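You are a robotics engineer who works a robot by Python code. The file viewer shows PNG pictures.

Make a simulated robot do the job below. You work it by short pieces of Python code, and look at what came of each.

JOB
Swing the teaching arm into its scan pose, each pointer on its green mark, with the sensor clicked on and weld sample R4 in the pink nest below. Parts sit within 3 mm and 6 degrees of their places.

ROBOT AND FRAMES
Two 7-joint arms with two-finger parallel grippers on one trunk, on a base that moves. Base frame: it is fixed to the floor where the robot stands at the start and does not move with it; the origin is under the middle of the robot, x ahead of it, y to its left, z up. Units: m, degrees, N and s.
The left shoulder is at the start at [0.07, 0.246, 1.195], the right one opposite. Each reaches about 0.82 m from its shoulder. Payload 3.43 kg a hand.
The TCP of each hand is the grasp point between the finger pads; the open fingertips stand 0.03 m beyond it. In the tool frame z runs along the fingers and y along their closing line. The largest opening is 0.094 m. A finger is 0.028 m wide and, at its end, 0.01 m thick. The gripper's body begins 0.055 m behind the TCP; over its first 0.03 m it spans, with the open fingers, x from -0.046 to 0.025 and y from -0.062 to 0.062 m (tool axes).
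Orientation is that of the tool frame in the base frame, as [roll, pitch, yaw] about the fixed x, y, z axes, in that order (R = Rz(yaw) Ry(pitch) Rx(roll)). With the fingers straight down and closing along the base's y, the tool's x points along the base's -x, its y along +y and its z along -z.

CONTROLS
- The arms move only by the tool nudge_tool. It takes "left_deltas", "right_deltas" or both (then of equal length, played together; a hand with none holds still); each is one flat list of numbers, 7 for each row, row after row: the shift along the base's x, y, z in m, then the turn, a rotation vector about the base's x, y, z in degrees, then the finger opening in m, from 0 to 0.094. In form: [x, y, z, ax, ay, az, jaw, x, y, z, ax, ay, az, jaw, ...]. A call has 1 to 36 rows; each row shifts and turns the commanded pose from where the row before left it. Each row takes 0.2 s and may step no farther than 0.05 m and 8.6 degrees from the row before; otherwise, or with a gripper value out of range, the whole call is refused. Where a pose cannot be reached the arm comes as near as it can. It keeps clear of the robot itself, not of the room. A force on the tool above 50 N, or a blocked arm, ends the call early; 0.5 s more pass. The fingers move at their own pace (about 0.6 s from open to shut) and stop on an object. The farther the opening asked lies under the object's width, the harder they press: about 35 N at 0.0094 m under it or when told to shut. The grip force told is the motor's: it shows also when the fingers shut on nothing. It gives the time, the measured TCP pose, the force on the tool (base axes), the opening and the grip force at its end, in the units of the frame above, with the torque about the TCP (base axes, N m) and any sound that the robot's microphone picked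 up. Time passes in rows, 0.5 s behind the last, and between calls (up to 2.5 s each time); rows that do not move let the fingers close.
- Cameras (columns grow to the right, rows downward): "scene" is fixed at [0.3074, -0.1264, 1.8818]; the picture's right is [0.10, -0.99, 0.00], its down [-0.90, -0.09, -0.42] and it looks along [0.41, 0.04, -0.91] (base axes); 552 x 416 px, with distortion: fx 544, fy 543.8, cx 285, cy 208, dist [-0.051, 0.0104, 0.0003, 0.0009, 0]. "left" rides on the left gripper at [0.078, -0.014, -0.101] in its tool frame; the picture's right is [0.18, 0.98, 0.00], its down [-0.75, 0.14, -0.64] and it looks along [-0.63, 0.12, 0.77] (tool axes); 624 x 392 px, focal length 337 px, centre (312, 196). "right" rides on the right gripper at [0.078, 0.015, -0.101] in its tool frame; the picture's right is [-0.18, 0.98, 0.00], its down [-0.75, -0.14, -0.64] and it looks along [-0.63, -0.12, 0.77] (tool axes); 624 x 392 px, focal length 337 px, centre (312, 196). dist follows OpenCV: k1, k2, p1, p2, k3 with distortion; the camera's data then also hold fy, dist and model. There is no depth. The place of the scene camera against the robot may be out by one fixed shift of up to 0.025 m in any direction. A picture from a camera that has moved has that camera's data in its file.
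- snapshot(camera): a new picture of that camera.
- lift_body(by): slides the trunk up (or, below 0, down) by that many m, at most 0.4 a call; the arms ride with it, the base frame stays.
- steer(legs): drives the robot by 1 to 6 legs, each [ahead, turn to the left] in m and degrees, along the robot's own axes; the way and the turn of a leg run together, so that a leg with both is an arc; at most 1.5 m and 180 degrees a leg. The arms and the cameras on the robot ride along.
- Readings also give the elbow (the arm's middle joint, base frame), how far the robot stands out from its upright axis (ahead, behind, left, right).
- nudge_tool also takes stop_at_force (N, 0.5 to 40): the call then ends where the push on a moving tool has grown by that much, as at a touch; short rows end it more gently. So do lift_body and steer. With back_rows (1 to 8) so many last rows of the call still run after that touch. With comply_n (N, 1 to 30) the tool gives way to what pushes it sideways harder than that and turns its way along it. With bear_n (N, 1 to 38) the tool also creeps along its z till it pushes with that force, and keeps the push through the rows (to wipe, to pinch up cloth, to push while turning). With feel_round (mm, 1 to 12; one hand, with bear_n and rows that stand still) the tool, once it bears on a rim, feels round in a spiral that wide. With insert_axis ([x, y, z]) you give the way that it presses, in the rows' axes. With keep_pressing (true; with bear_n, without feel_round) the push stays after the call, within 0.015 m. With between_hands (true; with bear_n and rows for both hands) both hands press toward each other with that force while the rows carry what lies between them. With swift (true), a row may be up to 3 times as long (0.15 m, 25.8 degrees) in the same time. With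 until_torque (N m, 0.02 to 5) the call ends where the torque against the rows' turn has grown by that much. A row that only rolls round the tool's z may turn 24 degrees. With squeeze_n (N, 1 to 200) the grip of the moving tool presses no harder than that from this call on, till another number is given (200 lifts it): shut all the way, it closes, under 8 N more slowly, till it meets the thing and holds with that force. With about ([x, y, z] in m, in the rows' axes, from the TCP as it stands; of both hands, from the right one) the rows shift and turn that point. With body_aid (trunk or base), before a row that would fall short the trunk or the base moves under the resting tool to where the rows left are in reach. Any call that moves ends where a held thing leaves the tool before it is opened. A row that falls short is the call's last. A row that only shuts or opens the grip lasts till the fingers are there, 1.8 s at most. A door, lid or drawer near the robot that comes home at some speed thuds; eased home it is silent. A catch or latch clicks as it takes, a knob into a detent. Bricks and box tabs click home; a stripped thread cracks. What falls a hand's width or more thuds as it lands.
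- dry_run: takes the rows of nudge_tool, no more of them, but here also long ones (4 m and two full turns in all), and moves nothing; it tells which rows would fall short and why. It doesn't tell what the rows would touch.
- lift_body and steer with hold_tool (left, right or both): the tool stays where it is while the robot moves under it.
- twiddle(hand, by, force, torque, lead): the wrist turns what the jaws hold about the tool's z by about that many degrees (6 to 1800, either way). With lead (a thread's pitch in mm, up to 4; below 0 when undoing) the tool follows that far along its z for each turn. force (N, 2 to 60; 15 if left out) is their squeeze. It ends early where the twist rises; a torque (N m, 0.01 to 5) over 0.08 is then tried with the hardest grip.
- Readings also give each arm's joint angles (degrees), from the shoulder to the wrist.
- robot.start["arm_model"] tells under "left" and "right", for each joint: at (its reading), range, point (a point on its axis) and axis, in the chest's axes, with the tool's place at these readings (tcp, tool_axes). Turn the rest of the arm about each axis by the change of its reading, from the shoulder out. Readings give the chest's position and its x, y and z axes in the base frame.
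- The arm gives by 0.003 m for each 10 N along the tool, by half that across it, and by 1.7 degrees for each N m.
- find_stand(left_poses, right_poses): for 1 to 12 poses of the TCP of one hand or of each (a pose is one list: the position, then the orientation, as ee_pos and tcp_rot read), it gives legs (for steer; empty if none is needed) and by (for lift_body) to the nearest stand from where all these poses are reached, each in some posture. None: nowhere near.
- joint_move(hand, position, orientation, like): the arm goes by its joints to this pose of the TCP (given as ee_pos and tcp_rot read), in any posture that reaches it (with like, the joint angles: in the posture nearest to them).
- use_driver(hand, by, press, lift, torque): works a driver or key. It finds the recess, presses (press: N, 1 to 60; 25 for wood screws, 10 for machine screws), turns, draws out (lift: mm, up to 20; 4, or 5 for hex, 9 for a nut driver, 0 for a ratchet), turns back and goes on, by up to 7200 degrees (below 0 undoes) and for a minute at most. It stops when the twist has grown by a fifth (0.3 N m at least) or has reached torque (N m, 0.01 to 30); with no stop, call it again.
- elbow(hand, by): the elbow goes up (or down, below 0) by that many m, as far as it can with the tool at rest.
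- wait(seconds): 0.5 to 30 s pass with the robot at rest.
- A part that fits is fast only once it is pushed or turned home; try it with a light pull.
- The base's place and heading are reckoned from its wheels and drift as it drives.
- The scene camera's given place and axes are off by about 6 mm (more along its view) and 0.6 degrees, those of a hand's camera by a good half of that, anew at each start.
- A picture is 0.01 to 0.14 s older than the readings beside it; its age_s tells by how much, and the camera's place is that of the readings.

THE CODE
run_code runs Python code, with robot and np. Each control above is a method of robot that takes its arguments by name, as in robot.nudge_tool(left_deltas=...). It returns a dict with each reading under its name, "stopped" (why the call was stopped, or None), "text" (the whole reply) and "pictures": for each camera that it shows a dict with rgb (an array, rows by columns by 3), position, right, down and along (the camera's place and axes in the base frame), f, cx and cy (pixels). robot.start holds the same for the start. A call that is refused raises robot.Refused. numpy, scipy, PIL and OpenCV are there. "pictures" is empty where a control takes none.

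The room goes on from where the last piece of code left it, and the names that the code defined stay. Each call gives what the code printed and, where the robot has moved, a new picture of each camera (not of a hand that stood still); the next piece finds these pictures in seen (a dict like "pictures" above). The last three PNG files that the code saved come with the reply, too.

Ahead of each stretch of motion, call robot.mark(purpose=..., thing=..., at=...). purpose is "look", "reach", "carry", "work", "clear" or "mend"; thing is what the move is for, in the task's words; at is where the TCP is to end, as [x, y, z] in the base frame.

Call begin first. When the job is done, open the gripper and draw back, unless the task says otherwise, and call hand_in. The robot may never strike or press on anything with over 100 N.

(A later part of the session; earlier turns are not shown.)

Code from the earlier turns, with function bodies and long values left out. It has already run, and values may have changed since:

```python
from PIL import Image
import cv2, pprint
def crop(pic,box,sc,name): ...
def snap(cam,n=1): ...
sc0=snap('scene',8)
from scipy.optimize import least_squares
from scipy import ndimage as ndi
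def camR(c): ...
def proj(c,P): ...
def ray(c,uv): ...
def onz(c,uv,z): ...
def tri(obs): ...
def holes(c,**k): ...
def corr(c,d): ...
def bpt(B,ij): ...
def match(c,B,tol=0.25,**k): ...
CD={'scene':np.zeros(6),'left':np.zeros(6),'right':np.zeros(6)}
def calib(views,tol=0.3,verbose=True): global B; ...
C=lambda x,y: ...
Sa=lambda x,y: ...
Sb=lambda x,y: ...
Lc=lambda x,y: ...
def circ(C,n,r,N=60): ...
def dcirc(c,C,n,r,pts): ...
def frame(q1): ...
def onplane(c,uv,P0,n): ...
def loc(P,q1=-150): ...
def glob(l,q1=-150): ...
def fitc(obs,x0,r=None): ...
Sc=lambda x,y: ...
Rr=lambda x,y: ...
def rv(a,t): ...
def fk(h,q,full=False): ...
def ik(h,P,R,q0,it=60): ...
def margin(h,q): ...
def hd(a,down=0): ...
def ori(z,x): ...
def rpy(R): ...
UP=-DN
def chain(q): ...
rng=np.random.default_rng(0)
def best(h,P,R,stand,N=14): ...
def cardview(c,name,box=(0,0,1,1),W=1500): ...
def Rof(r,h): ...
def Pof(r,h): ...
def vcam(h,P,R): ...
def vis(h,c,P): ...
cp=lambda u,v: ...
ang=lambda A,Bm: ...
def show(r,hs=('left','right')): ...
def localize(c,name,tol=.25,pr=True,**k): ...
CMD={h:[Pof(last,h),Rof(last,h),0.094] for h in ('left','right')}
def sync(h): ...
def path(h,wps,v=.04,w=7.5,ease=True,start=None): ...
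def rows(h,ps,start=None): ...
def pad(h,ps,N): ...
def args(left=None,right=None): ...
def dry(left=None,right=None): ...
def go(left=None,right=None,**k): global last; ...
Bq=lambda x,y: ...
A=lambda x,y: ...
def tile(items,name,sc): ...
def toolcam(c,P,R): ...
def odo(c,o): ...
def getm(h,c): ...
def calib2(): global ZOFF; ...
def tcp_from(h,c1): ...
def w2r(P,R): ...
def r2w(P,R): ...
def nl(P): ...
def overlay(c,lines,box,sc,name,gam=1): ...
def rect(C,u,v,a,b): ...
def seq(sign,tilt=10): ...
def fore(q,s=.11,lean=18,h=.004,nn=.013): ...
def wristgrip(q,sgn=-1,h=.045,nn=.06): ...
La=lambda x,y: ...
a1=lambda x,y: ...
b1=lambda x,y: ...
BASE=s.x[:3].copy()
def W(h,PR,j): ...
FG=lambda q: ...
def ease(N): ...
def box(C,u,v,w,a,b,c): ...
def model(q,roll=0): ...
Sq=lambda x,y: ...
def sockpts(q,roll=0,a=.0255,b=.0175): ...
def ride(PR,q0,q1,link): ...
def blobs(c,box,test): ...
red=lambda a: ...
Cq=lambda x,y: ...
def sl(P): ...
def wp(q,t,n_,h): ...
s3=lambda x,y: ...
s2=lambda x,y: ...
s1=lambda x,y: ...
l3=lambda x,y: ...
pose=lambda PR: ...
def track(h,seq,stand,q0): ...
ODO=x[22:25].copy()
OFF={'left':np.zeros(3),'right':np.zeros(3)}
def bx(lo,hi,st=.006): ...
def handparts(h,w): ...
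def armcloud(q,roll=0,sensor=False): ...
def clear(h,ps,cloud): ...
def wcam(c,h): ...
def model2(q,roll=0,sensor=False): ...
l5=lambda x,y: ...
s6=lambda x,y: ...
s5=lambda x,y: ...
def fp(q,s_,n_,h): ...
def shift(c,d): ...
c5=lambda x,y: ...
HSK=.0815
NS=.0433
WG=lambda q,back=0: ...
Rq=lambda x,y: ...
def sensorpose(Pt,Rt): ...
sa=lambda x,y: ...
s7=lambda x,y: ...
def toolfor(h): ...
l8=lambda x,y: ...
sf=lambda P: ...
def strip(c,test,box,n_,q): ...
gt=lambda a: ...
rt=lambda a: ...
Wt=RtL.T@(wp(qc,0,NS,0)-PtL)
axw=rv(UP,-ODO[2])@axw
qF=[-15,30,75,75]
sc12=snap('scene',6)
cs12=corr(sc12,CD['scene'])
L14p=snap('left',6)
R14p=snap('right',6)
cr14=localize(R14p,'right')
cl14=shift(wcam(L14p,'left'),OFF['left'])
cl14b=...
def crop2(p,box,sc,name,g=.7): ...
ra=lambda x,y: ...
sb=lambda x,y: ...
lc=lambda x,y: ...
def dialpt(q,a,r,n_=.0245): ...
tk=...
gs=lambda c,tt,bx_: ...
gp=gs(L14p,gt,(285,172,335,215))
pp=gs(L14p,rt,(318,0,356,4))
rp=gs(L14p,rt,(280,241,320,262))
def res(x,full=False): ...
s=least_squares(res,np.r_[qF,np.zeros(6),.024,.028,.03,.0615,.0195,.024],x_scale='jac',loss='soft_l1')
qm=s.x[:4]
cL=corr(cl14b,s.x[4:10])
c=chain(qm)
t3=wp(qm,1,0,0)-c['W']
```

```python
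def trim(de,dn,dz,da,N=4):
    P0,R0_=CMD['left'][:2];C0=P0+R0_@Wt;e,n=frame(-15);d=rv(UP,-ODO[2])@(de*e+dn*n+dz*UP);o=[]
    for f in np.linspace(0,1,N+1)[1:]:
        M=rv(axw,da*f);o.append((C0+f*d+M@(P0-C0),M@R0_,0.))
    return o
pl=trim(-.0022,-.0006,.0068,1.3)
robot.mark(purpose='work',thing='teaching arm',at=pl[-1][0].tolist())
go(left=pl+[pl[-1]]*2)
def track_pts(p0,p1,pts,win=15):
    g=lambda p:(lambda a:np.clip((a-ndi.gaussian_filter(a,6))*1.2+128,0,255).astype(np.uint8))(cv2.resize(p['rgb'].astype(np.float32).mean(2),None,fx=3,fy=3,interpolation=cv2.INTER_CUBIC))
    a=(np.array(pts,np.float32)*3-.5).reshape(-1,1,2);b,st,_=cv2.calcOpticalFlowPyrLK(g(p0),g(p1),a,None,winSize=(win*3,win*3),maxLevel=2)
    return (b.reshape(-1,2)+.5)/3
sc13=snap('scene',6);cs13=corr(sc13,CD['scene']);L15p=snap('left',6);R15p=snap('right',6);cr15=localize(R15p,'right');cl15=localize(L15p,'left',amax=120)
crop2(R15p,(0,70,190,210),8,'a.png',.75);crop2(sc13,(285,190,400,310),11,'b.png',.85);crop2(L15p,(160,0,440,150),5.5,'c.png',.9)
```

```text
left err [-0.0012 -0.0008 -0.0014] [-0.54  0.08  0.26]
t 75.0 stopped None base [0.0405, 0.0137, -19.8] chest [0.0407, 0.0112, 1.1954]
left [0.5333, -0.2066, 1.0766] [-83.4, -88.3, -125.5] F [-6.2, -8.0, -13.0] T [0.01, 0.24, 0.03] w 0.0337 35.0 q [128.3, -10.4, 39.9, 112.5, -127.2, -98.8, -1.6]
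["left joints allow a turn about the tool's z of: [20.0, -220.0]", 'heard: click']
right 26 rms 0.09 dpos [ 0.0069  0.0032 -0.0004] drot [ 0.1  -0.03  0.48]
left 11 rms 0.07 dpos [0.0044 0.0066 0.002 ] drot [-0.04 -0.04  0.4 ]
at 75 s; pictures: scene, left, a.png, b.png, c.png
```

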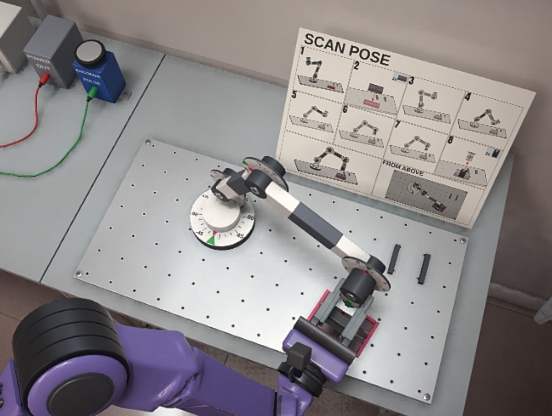

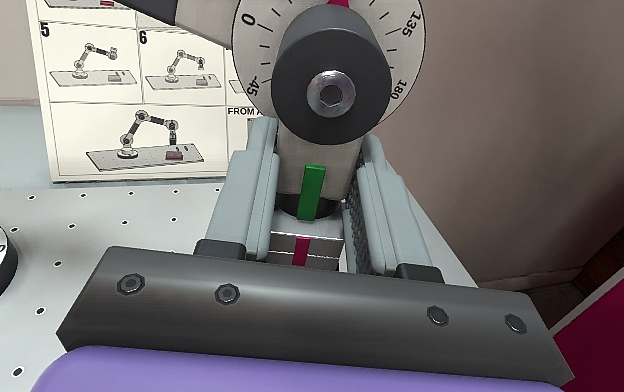

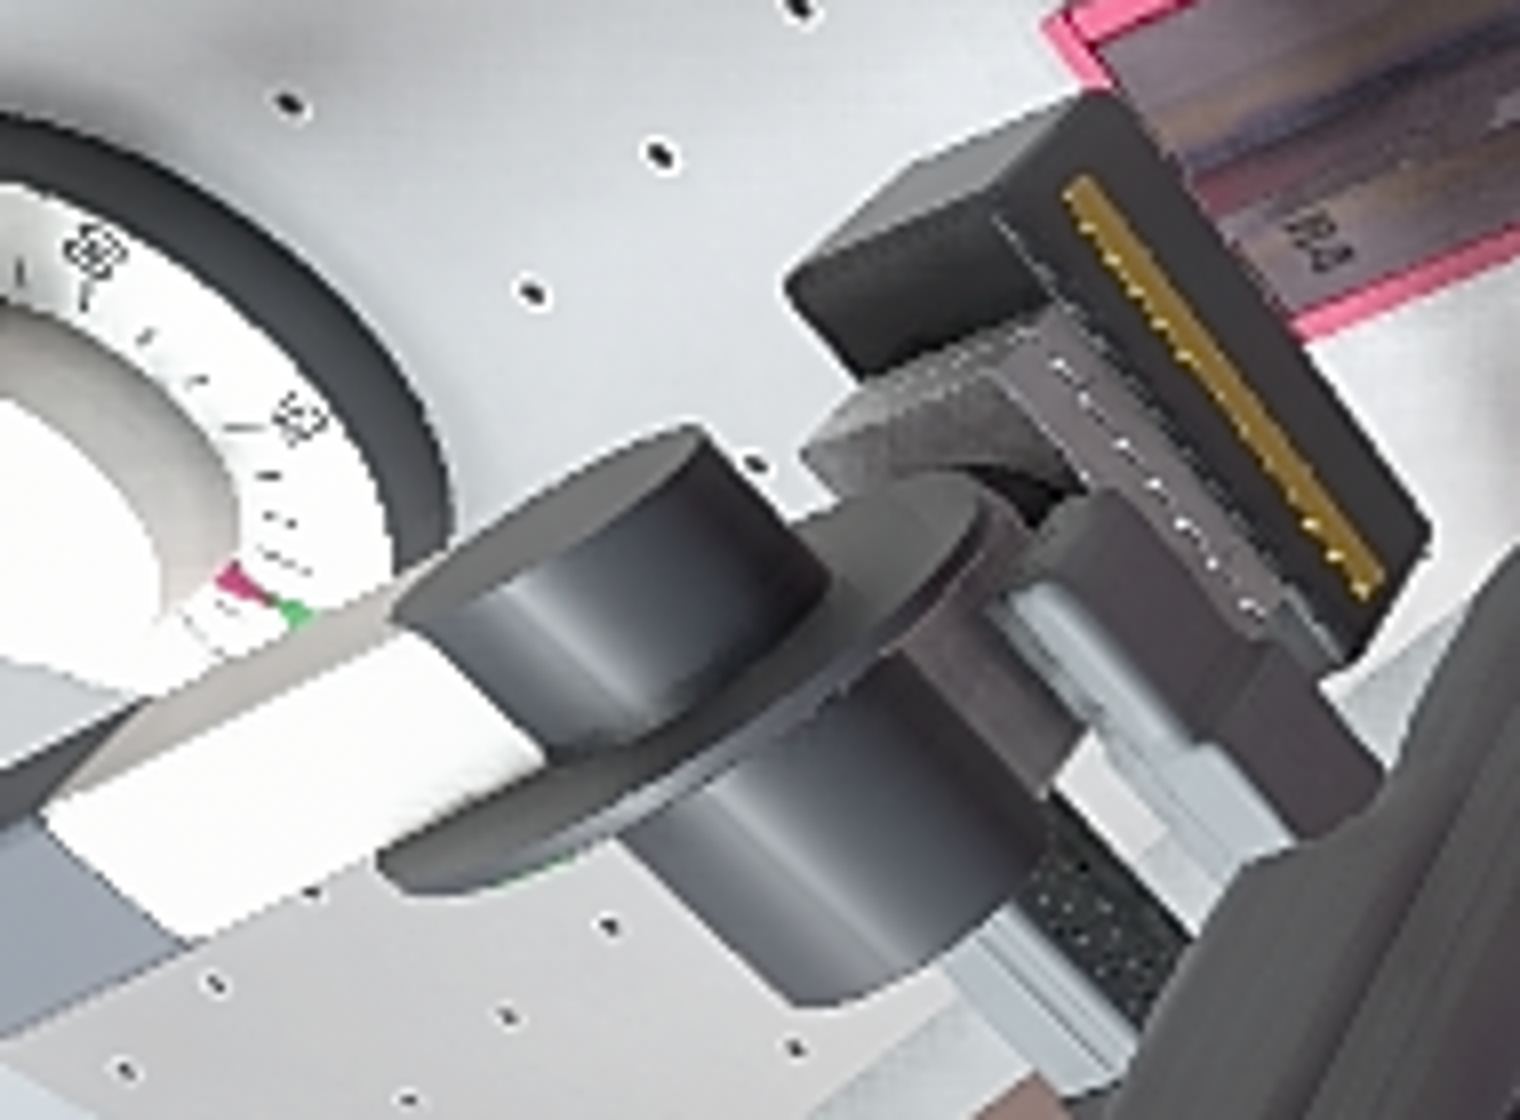

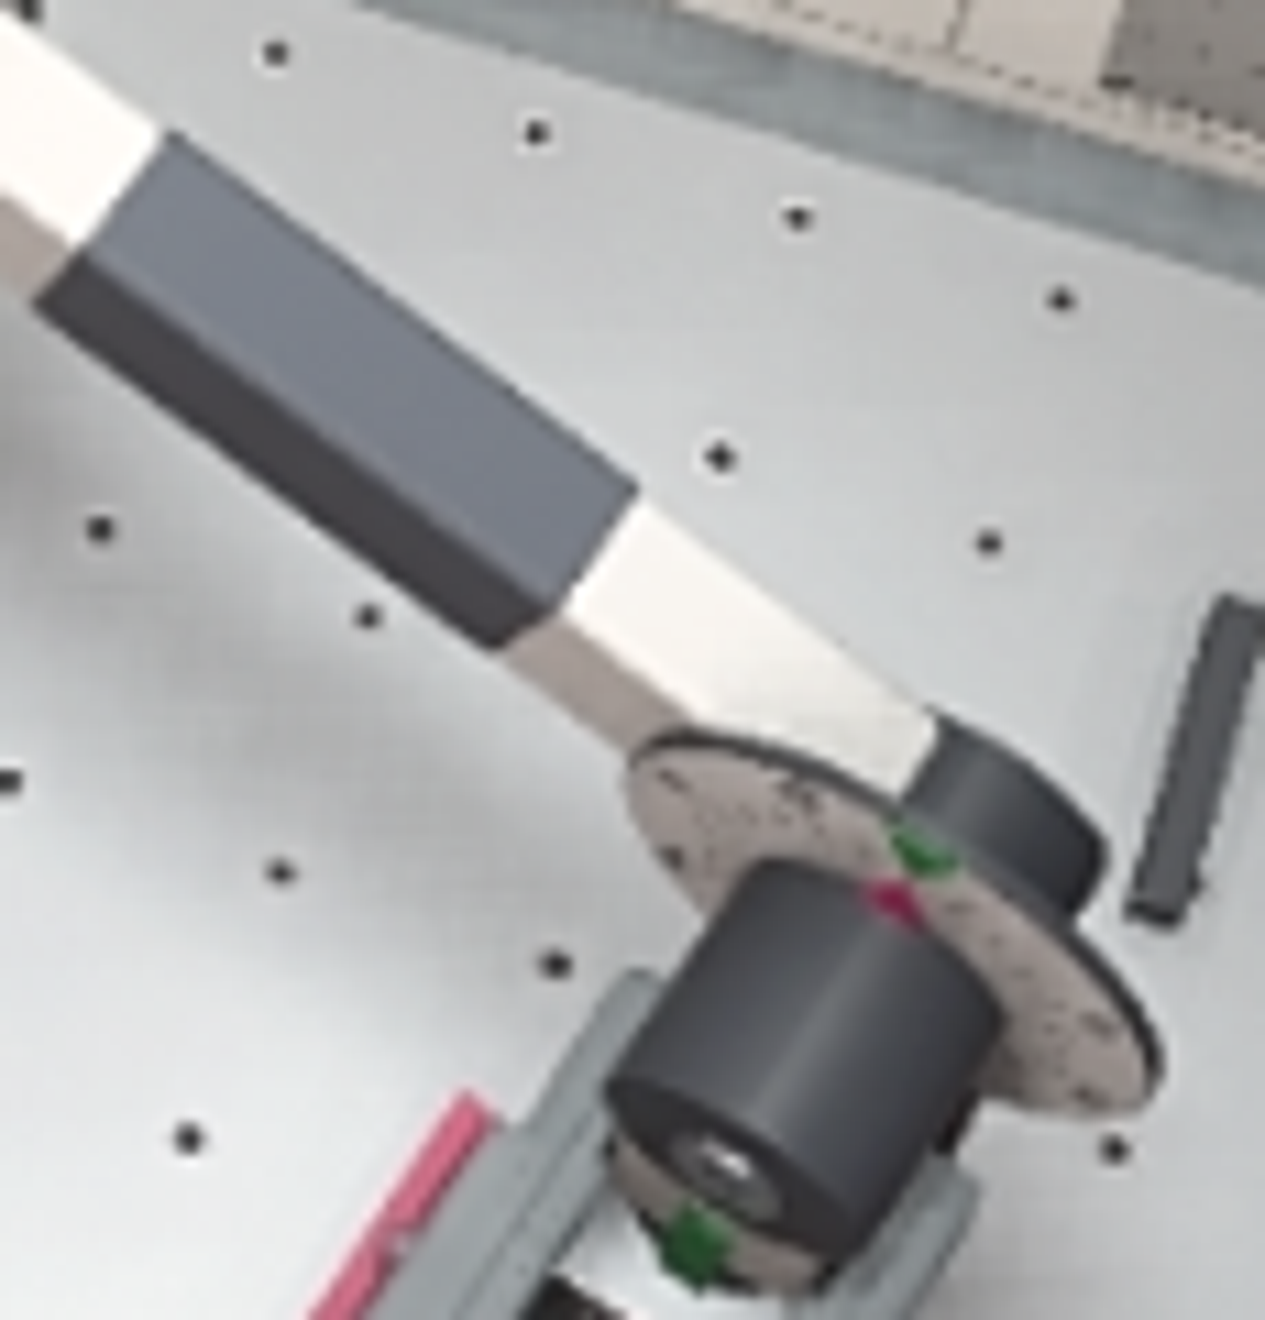

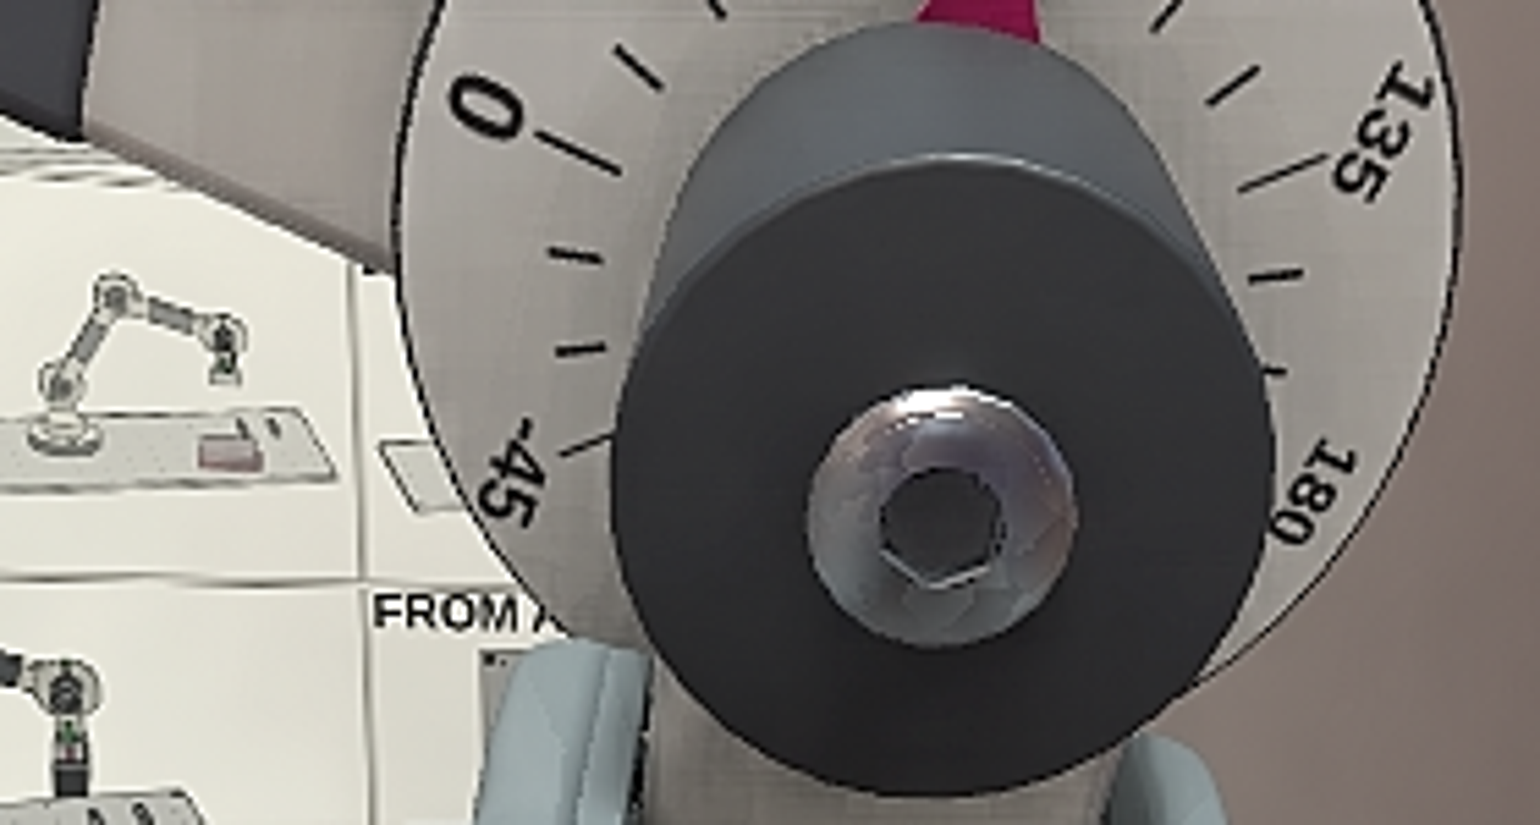

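```python
X0=s.x.copy()
SP=[sb(*p) for p in ((183,140),(97,262),(40,315),(652,503),(570,622),(503,668),(732,1188))]
RP_=[ra(*p) for p in ((566,496),(62,790),(212,915),(820,425),(1018,348),(1078,283),(880,358))]
TP=[lc(*px) for _,_,px in tk]
def SM(q): return np.array([fp(q,.0615,-.0015,.015),fp(q,.0615,.0205,.015),fp(q,.0615,.0205,-.015),fp(q,.1385,-.0015,.015),fp(q,.1385,.0205,.015),fp(q,.1385,.0205,-.015),wp(q,0,X0[13],0)])
def RM(q): a,b=.0178,.0257;return np.array([wp(q,0,-.002,0),fp(q,.1385,-.0012,.0147),fp(q,.1385,.0202,.0147),wp(q,a,NS-b,.0615),wp(q,-a,NS-b,.0615),wp(q,-a,NS-b,HSK),wp(q,a,NS-b,HSK)])
def refit(scp,Rp,crN,Lp=None,clN=None):
    sp=track_pts(sc12,scp,SP,9);rp_=track_pts(R14p,Rp,RP_,13)
    if Lp is not None:
        tp=track_pts(L14p,Lp,TP,11);gp=gs(Lp,gt,(285,172,335,215));pp=gs(Lp,rt,(318,0,356,4))
    def res(x):
        q=x[:4];c=chain(q);t3=wp(q,1,0,0)-c['W'];ri,ro,rO,nh,rh,nd=X0[10:16]
        r=[((proj(cs12,SM(q))-sp)-(proj(cs12,SM(X0[:4]))-SP)).ravel()/.25,((proj(crN,RM(q))-rp_)-(proj(cr14,RM(X0[:4]))-RP_)).ravel()/.4]
        if Lp is not None:
            cL=corr(clN,x[4:10]);r+=[(proj(cL,[dialpt(q,an,{'i':ri,'o':ro,'O':rO}[k],nd) for an,k,_ in tk])-tp).ravel()/.5,(onplane(cL,gp,wp(q,0,NS+.0175,0),c['n'])-c['W'])@t3/.0004,(onplane(cL,pp,wp(q,0,nd+.002,0),c['n'])-c['W'])@t3/.0002]
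        return np.r_[np.concatenate(r),(x[4:10]-X0[4:10])/np.r_[[.0006]*3,[.1]*3]]
    s_=least_squares(res,X0[:10],x_scale='jac',loss='soft_l1');q=s_.x[:4];print('q',q,'res',np.abs(s_.fun).mean().round(2),np.abs(s_.fun).max().round(1))
    for nm,h_ in (('wrist',0),('sensor',.104)): print(nm,'error e,n,z',loc(wp(q,0,NS,h_),-15)-loc(wp(qF,0,NS,h_),-15))
    return q
qm=refit(sc13,R15p,cr15,L15p,cl15)
```

```text
q [-15.1472  30.0171  75.2147  75.0537] res 0.29 3.5
wrist error e,n,z [[-0.0003  0.0008 -0.0008]]
sensor error e,n,z [[-0.0008  0.0008 -0.0008]]
at 75 s; pictures: none, as the robot has not moved
```

```python
c=chain(qF);n=c['n']
pts=np.array([c['O']-.028*n-.035*c['d1'],c['O']-.028*n-.02*c['d1'],c['E']-.035*c['d2'],c['W']+.024*n+.035*UP,wp(qF,0,.07,.07),wp(qF,0,.085,.125),BASE+.05*hd(166)])
Pc,Rc=r2w(*CMD['left'][:2]);out=[]
for k in range(20000):
    P=np.array([rng.uniform(.40,.50),rng.uniform(-.16,.05),rng.uniform(1.07,1.25)]);R=ori(hd(rng.uniform(-40,-5),rng.uniform(-12,10)),UP)
    if (P-BASE)@n<.17: continue
    wr=rv(UP,19.8)@(P-.19*R[:,2]-[.04,.014,0])
    if wr[0]<.25: continue
    if vis('left',vcam('left',P,R),pts).all(): out.append((np.linalg.norm(P-Pc)+.002*ang(R,Rc),P,R))
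out.sort(key=lambda t:t[0]);print(len(out))
for o in out[:5]: print(round(o[0],3),o[1],o[2][:,2])
P0,R0_=CMD['left'][:2];un=trim(.002,0,-.004,0,2);Pu,Ru=un[-1][:2]
end=(*w2r(out[0][1],out[0][2]),.094)
pl=un+[(Pu,Ru,.06),(Pu,Ru,.07)]+path('left',[(Pu-.055*Ru[:,2]+[0,0,.002],Ru,.08),end],v=.03,start=(Pu,Ru,.07))
print(clear('left',pl[3:],armcloud(qF,90,True)));dry(left=pl)
```

```text
0
Traceback (most recent call last):
  File "code72", line 14, in <module>
    end=(*w2r(out[0][1],out[0][2]),.094)
              ~~~^^^
IndexError: list index out of range
at 75 s; pictures: none, as the robot has not moved
```

```python
out=[]
for k in range(20000):
    P=np.array([rng.uniform(.38,.52),rng.uniform(-.18,.05),rng.uniform(1.05,1.22)]);R=ori(hd(rng.uniform(-40,0),rng.uniform(-12,10)),UP)
    if (P-BASE)@n<.17: continue
    wr=rv(UP,19.8)@(P-.19*R[:,2]-[.04,.014,0])
    if wr[0]<.25: continue
    v_=vis('left',vcam('left',P,R),pts)
    if v_[[0,1,3,4]].all(): out.append((np.linalg.norm(P-Pc)+.002*ang(R,Rc)-.01*v_.sum(),P,R,v_))
out.sort(key=lambda t:t[0]);print(len(out),Pc)
for o in out[:6]: print(round(o[0],3),o[1],o[2][:,2],o[3].astype(int))
end=(*w2r(out[0][1],out[0][2]),.094)
pl=un+[(Pu,Ru,.06),(Pu,Ru,.07)]+path('left',[(Pu-.055*Ru[:,2]+[0,0,.002],Ru,.08),end],v=.03,start=(Pu,Ru,.07))
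print(clear('left',pl[3:],armcloud(qF,90,True)));dry(left=pl)
```

```text
85 [ 0.5393 -0.2019  1.078 ]
0.081 [ 0.4508 -0.1348  1.1363] [ 0.8741 -0.4675 -0.1319] [1 1 0 1 1 1 1]
0.085 [ 0.458  -0.1241  1.1213] [ 0.8757 -0.4827  0.0101] [1 1 0 1 1 0 0]
0.09 [ 0.4756 -0.092   1.1142] [ 0.8462 -0.5325 -0.0198] [1 1 0 1 1 1 0]
0.092 [ 0.4626 -0.1102  1.0831] [ 0.9048 -0.3919  0.1669] [1 1 0 1 1 1 0]
0.093 [ 0.4646 -0.1048  1.0884] [ 0.8746 -0.4533  0.1723] [1 1 0 1 1 1 0]
0.094 [ 0.4482 -0.1458  1.0958] [ 0.9066 -0.3775  0.1887] [1 1 0 1 1 0 0]
{'fing': 0.0101, 'zmin': 1.0092, 'body': 0.0332, 'cam': 0.0905}
dry 10 0 every row is in reach
at 75 s; pictures: scene
```

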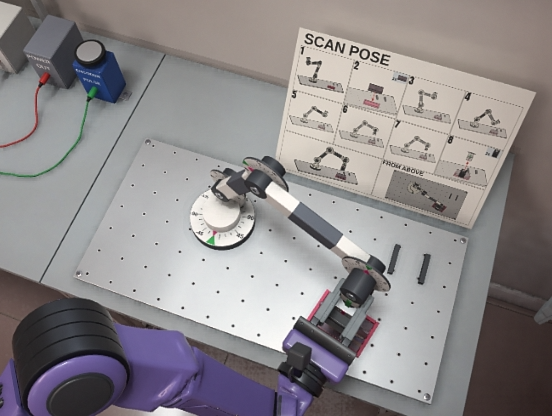

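```python
robot.mark(purpose='clear',thing='teaching arm',at=end[0].tolist())
go(left=pl)
sc14=snap('scene',6);R16p=snap('right',6);cr16=localize(R16p,'right');L16p=snap('left',6)
qm=refit(sc14,R16p,cr16)
crop2(L16p,(0,60,190,270),7,'a.png',.8);crop2(L16p,(240,40,400,270),6,'b.png',.8);crop2(sc14,(185,145,400,365),6,'c.png',.9)
```

```text
left err [-0.0004  0.0002 -0.0017] [-0.99 -1.05  0.65]
t 77.8 stopped None base [0.0405, 0.0137, -19.8] chest [0.0405, 0.0135, 1.1953]
left [0.446, -0.138, 1.1346] [176.5, -83.8, -24.4] F [-0.4, 0.3, 0.8] T [0.0, 0.02, 0.01] w 0.0913 0.1 q [141.4, 3.5, 54.4, 136.9, -111.4, -105.3, -4.0]
["left joints allow a turn about the tool's z of: [170.0, -240.0]"]
right 25 rms 0.09 dpos [ 0.0071  0.0034 -0.0001] drot [0.02 0.01 0.42]
q [-15.1272  30.0089  75.1622  74.9589] res 0.38 4.0
wrist error e,n,z [[-0.0002  0.0007 -0.0006]]
sensor error e,n,z [[-0.0005  0.0007 -0.0006]]
at 78 s; pictures: scene, left, a.png, b.png, c.png
```

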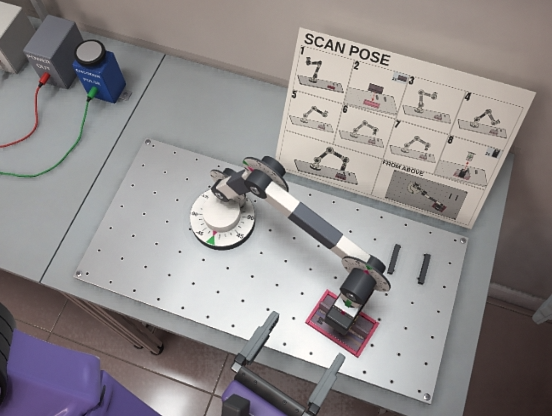

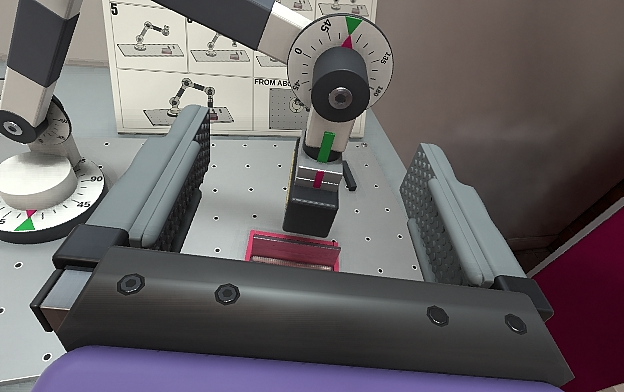

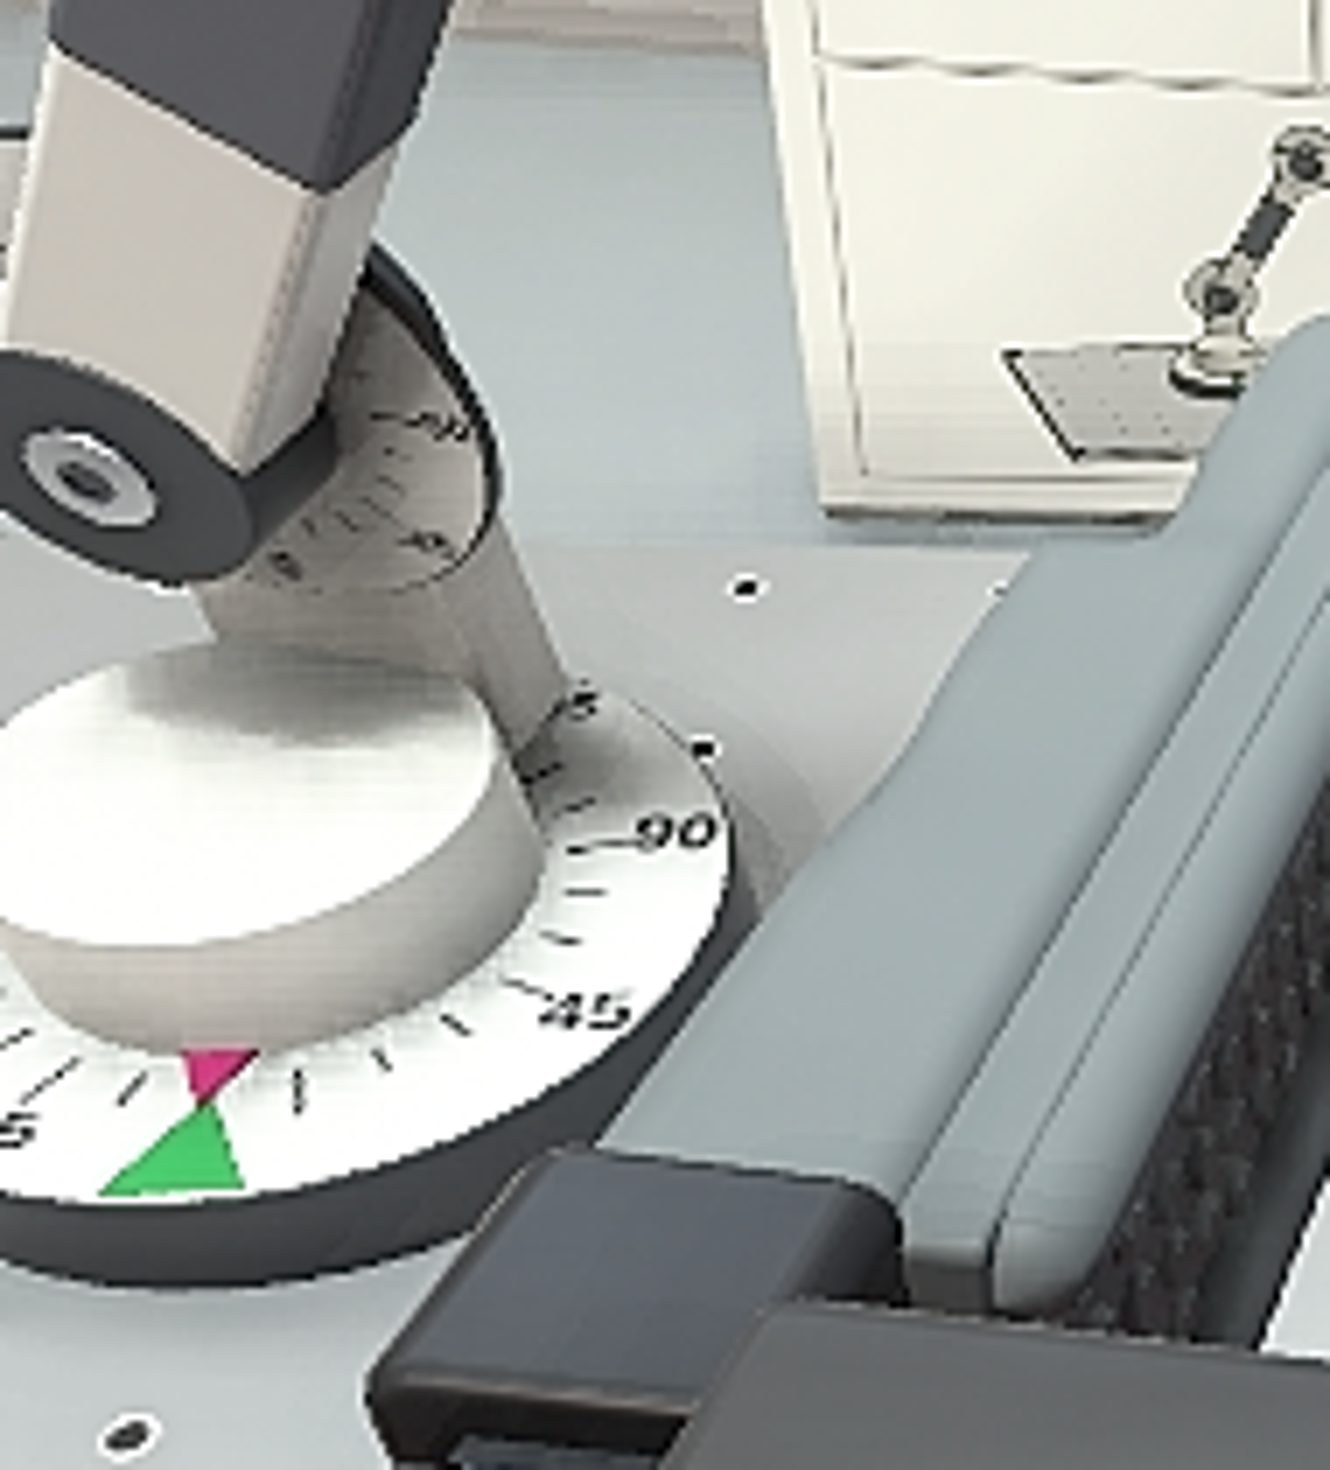

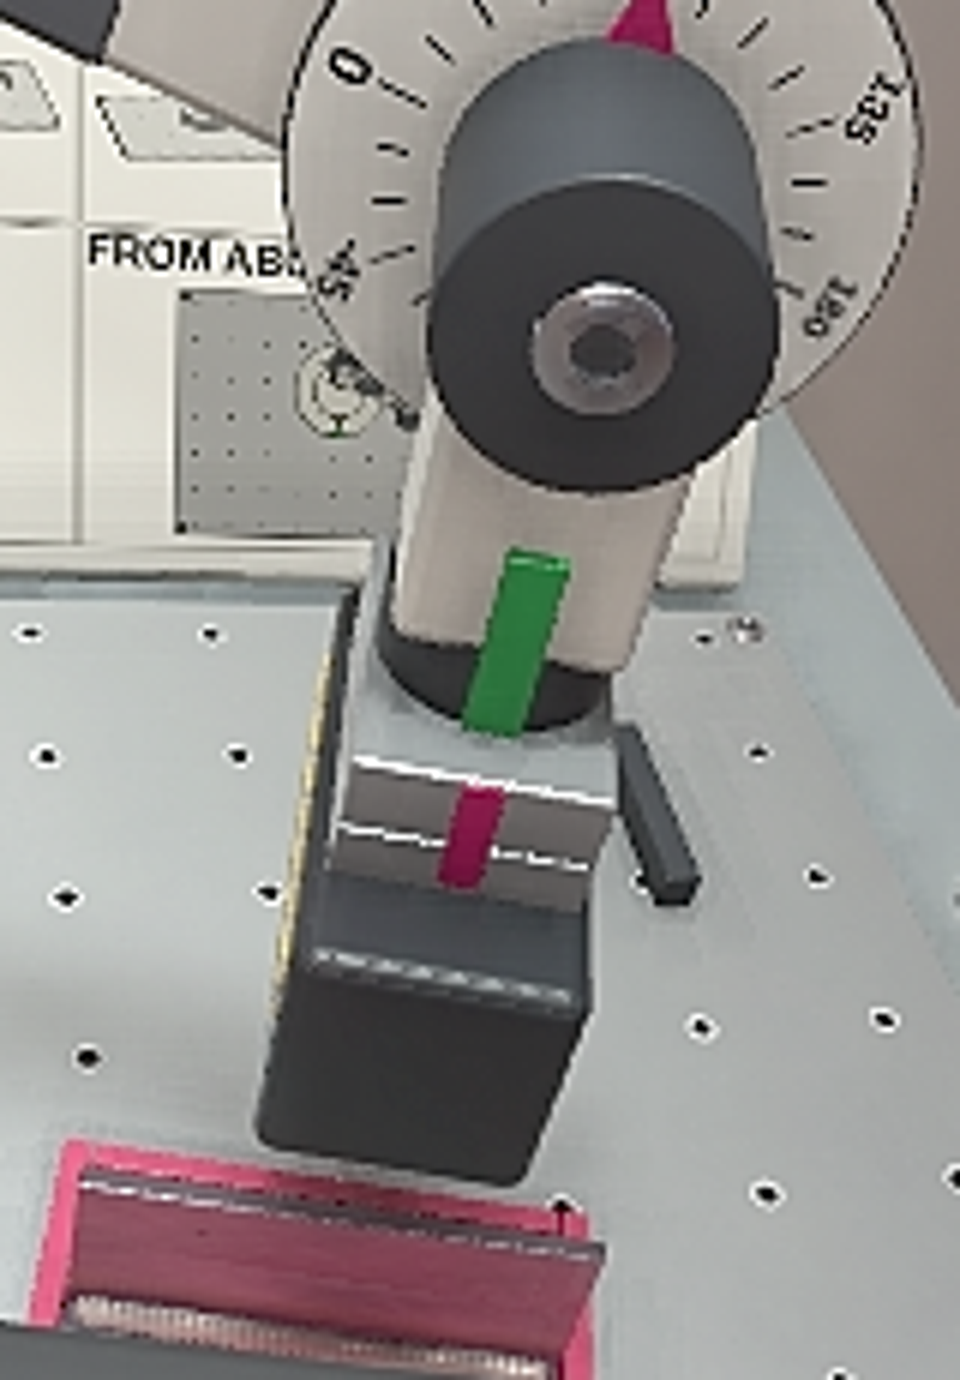

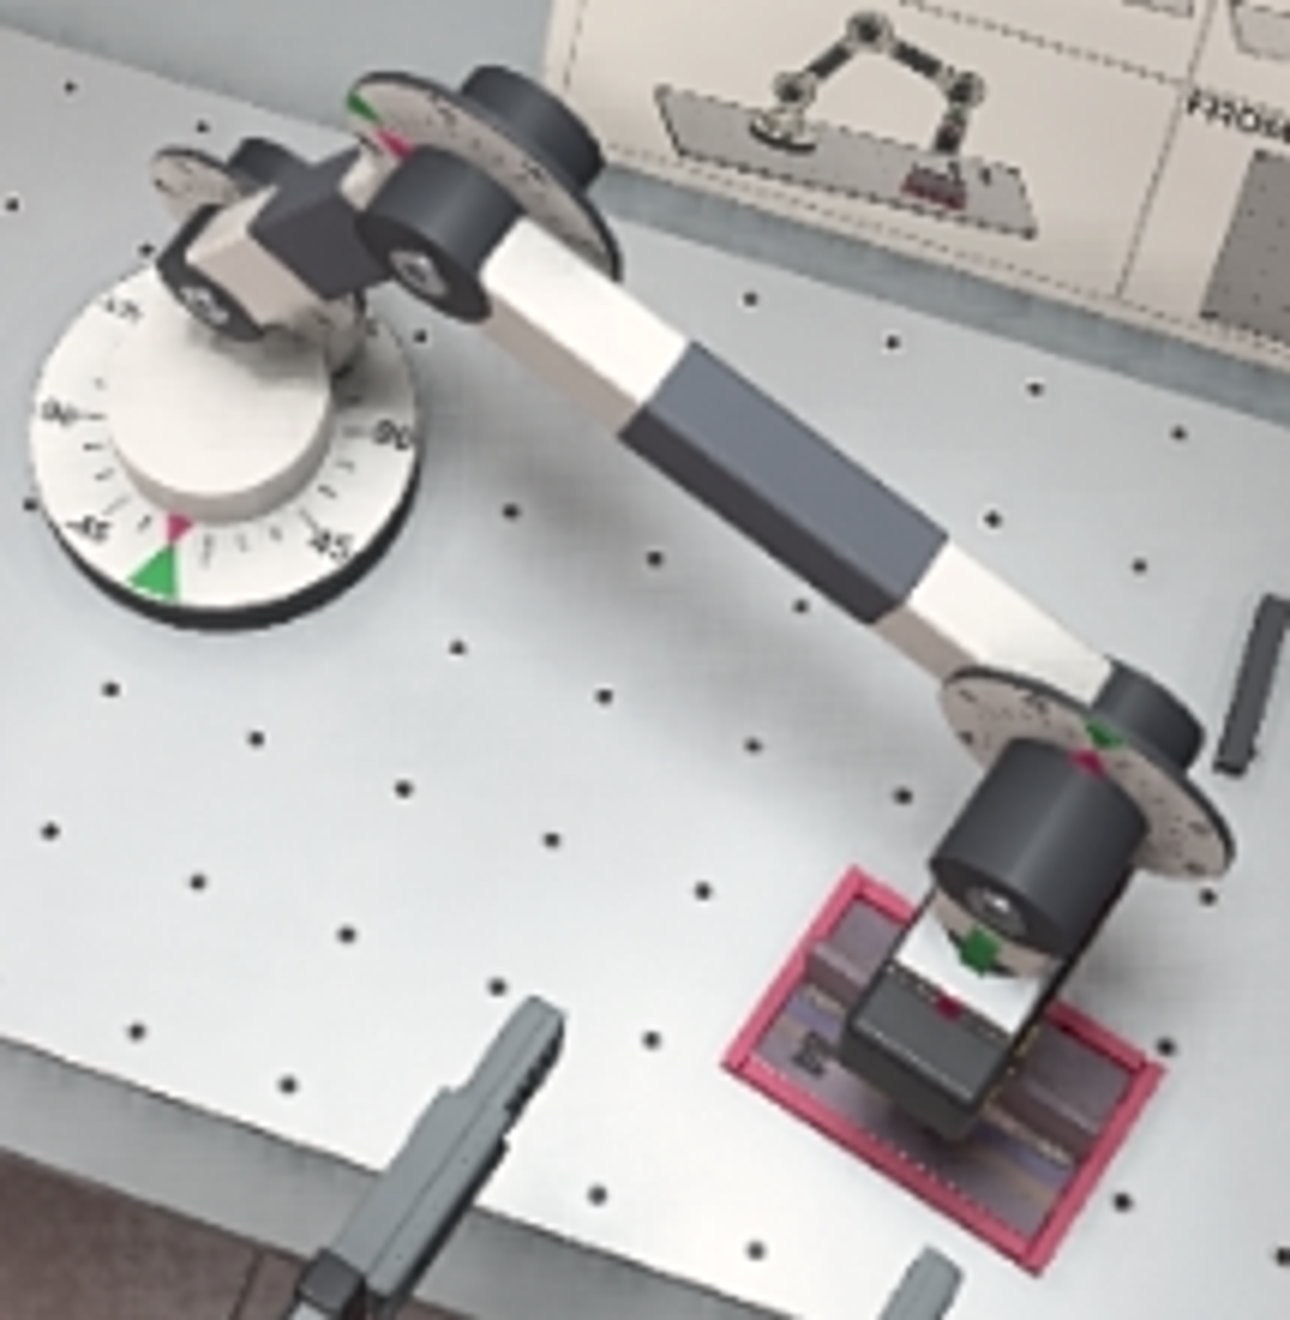

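```python
last=robot.wait(seconds=4);show(last)
sc15=snap('scene',6);R17p=snap('right',6);cr17=localize(R17p,'right');qm=refit(sc15,R17p,cr17)
crop2(R17p,(0,0,624,392),2,'a.png',.85)
Image.fromarray(np.hstack([sc0['rgb'],sc15['rgb']])).resize((1656,624),Image.LANCZOS).save('b.png')
```

```text
t 81.8 stopped None base [0.0405, 0.0137, -19.8] chest [0.0403, 0.014, 1.1953]
left [0.4459, -0.1376, 1.1348] [176.0, -83.9, -24.1] F [0.5, 0.0, 0.0] T [-0.02, -0.05, 0.02] w 0.0913 0.0 q [141.4, 3.5, 54.4, 136.9, -111.4, -105.4, -3.9]
right [0.4608, -0.4489, 1.2921] [-180.0, 0.0, -40.1] F [0.4, 0.6, -0.5] T [0.0, 0.01, 0.0] w 0.0929 0.0 q [130.4, 37.7, 72.6, 63.4, -7.6, -144.8, -76.6]
[]
right 24 rms 0.07 dpos [ 0.0071  0.0033 -0.0003] drot [0.01 0.   0.4 ]
q [-15.113   30.0226  75.2879  75.0386] res 0.34 2.2
wrist error e,n,z [[-0.0003  0.0006 -0.0011]]
sensor error e,n,z [[-0.0009  0.0006 -0.0011]]
at 82 s; pictures: scene, a.png, b.png
```

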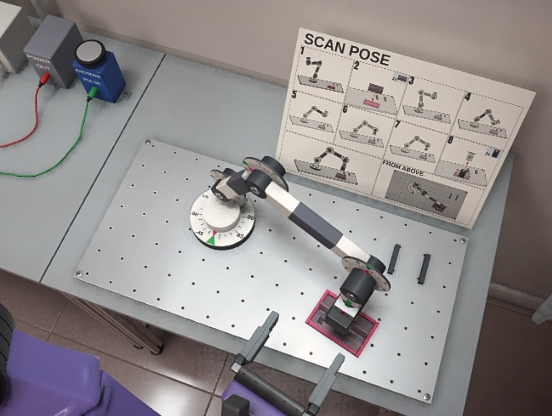

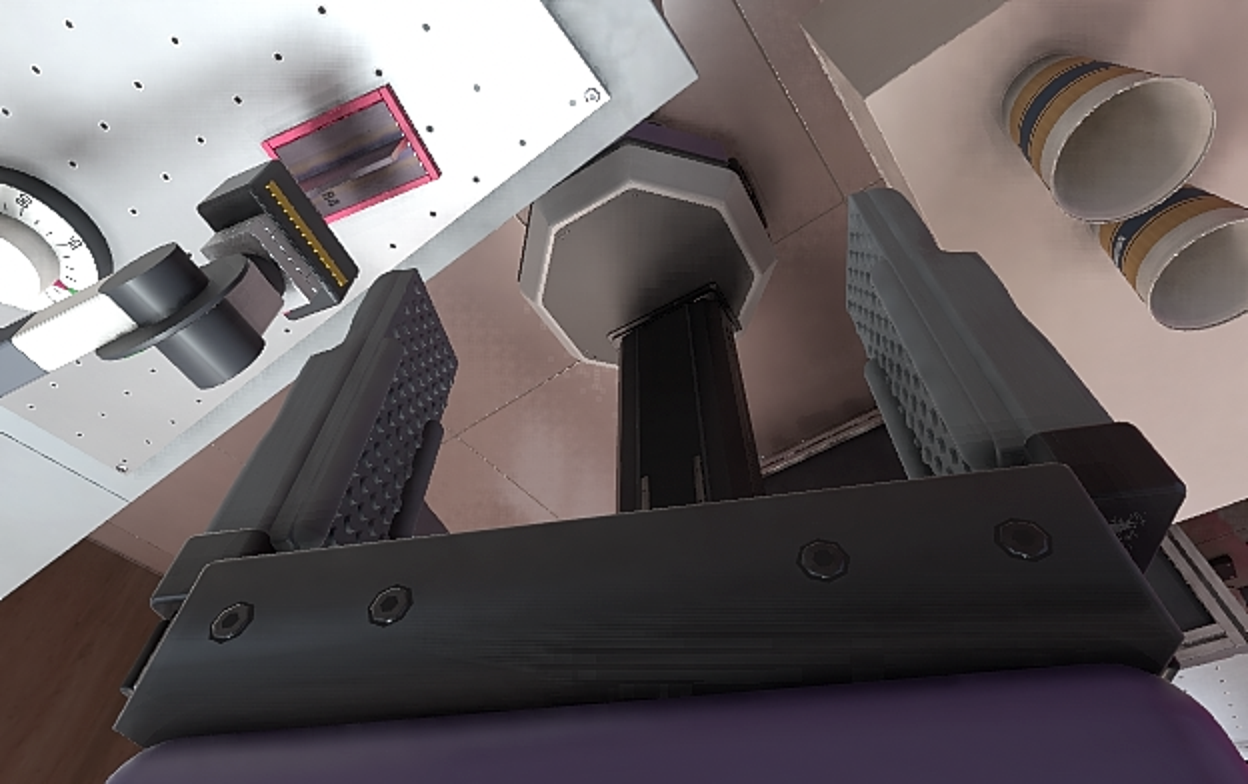

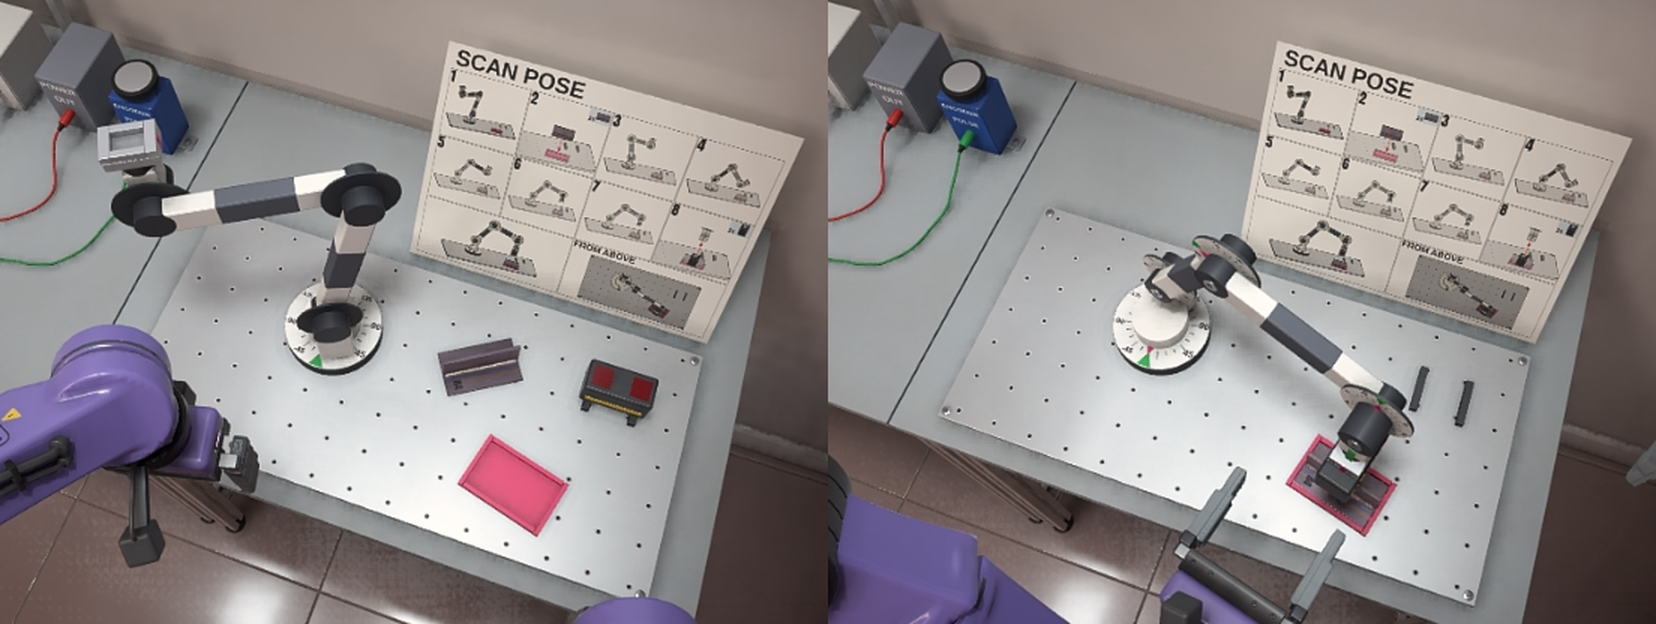

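Request:
hand_in()

```text
Handed in.
```

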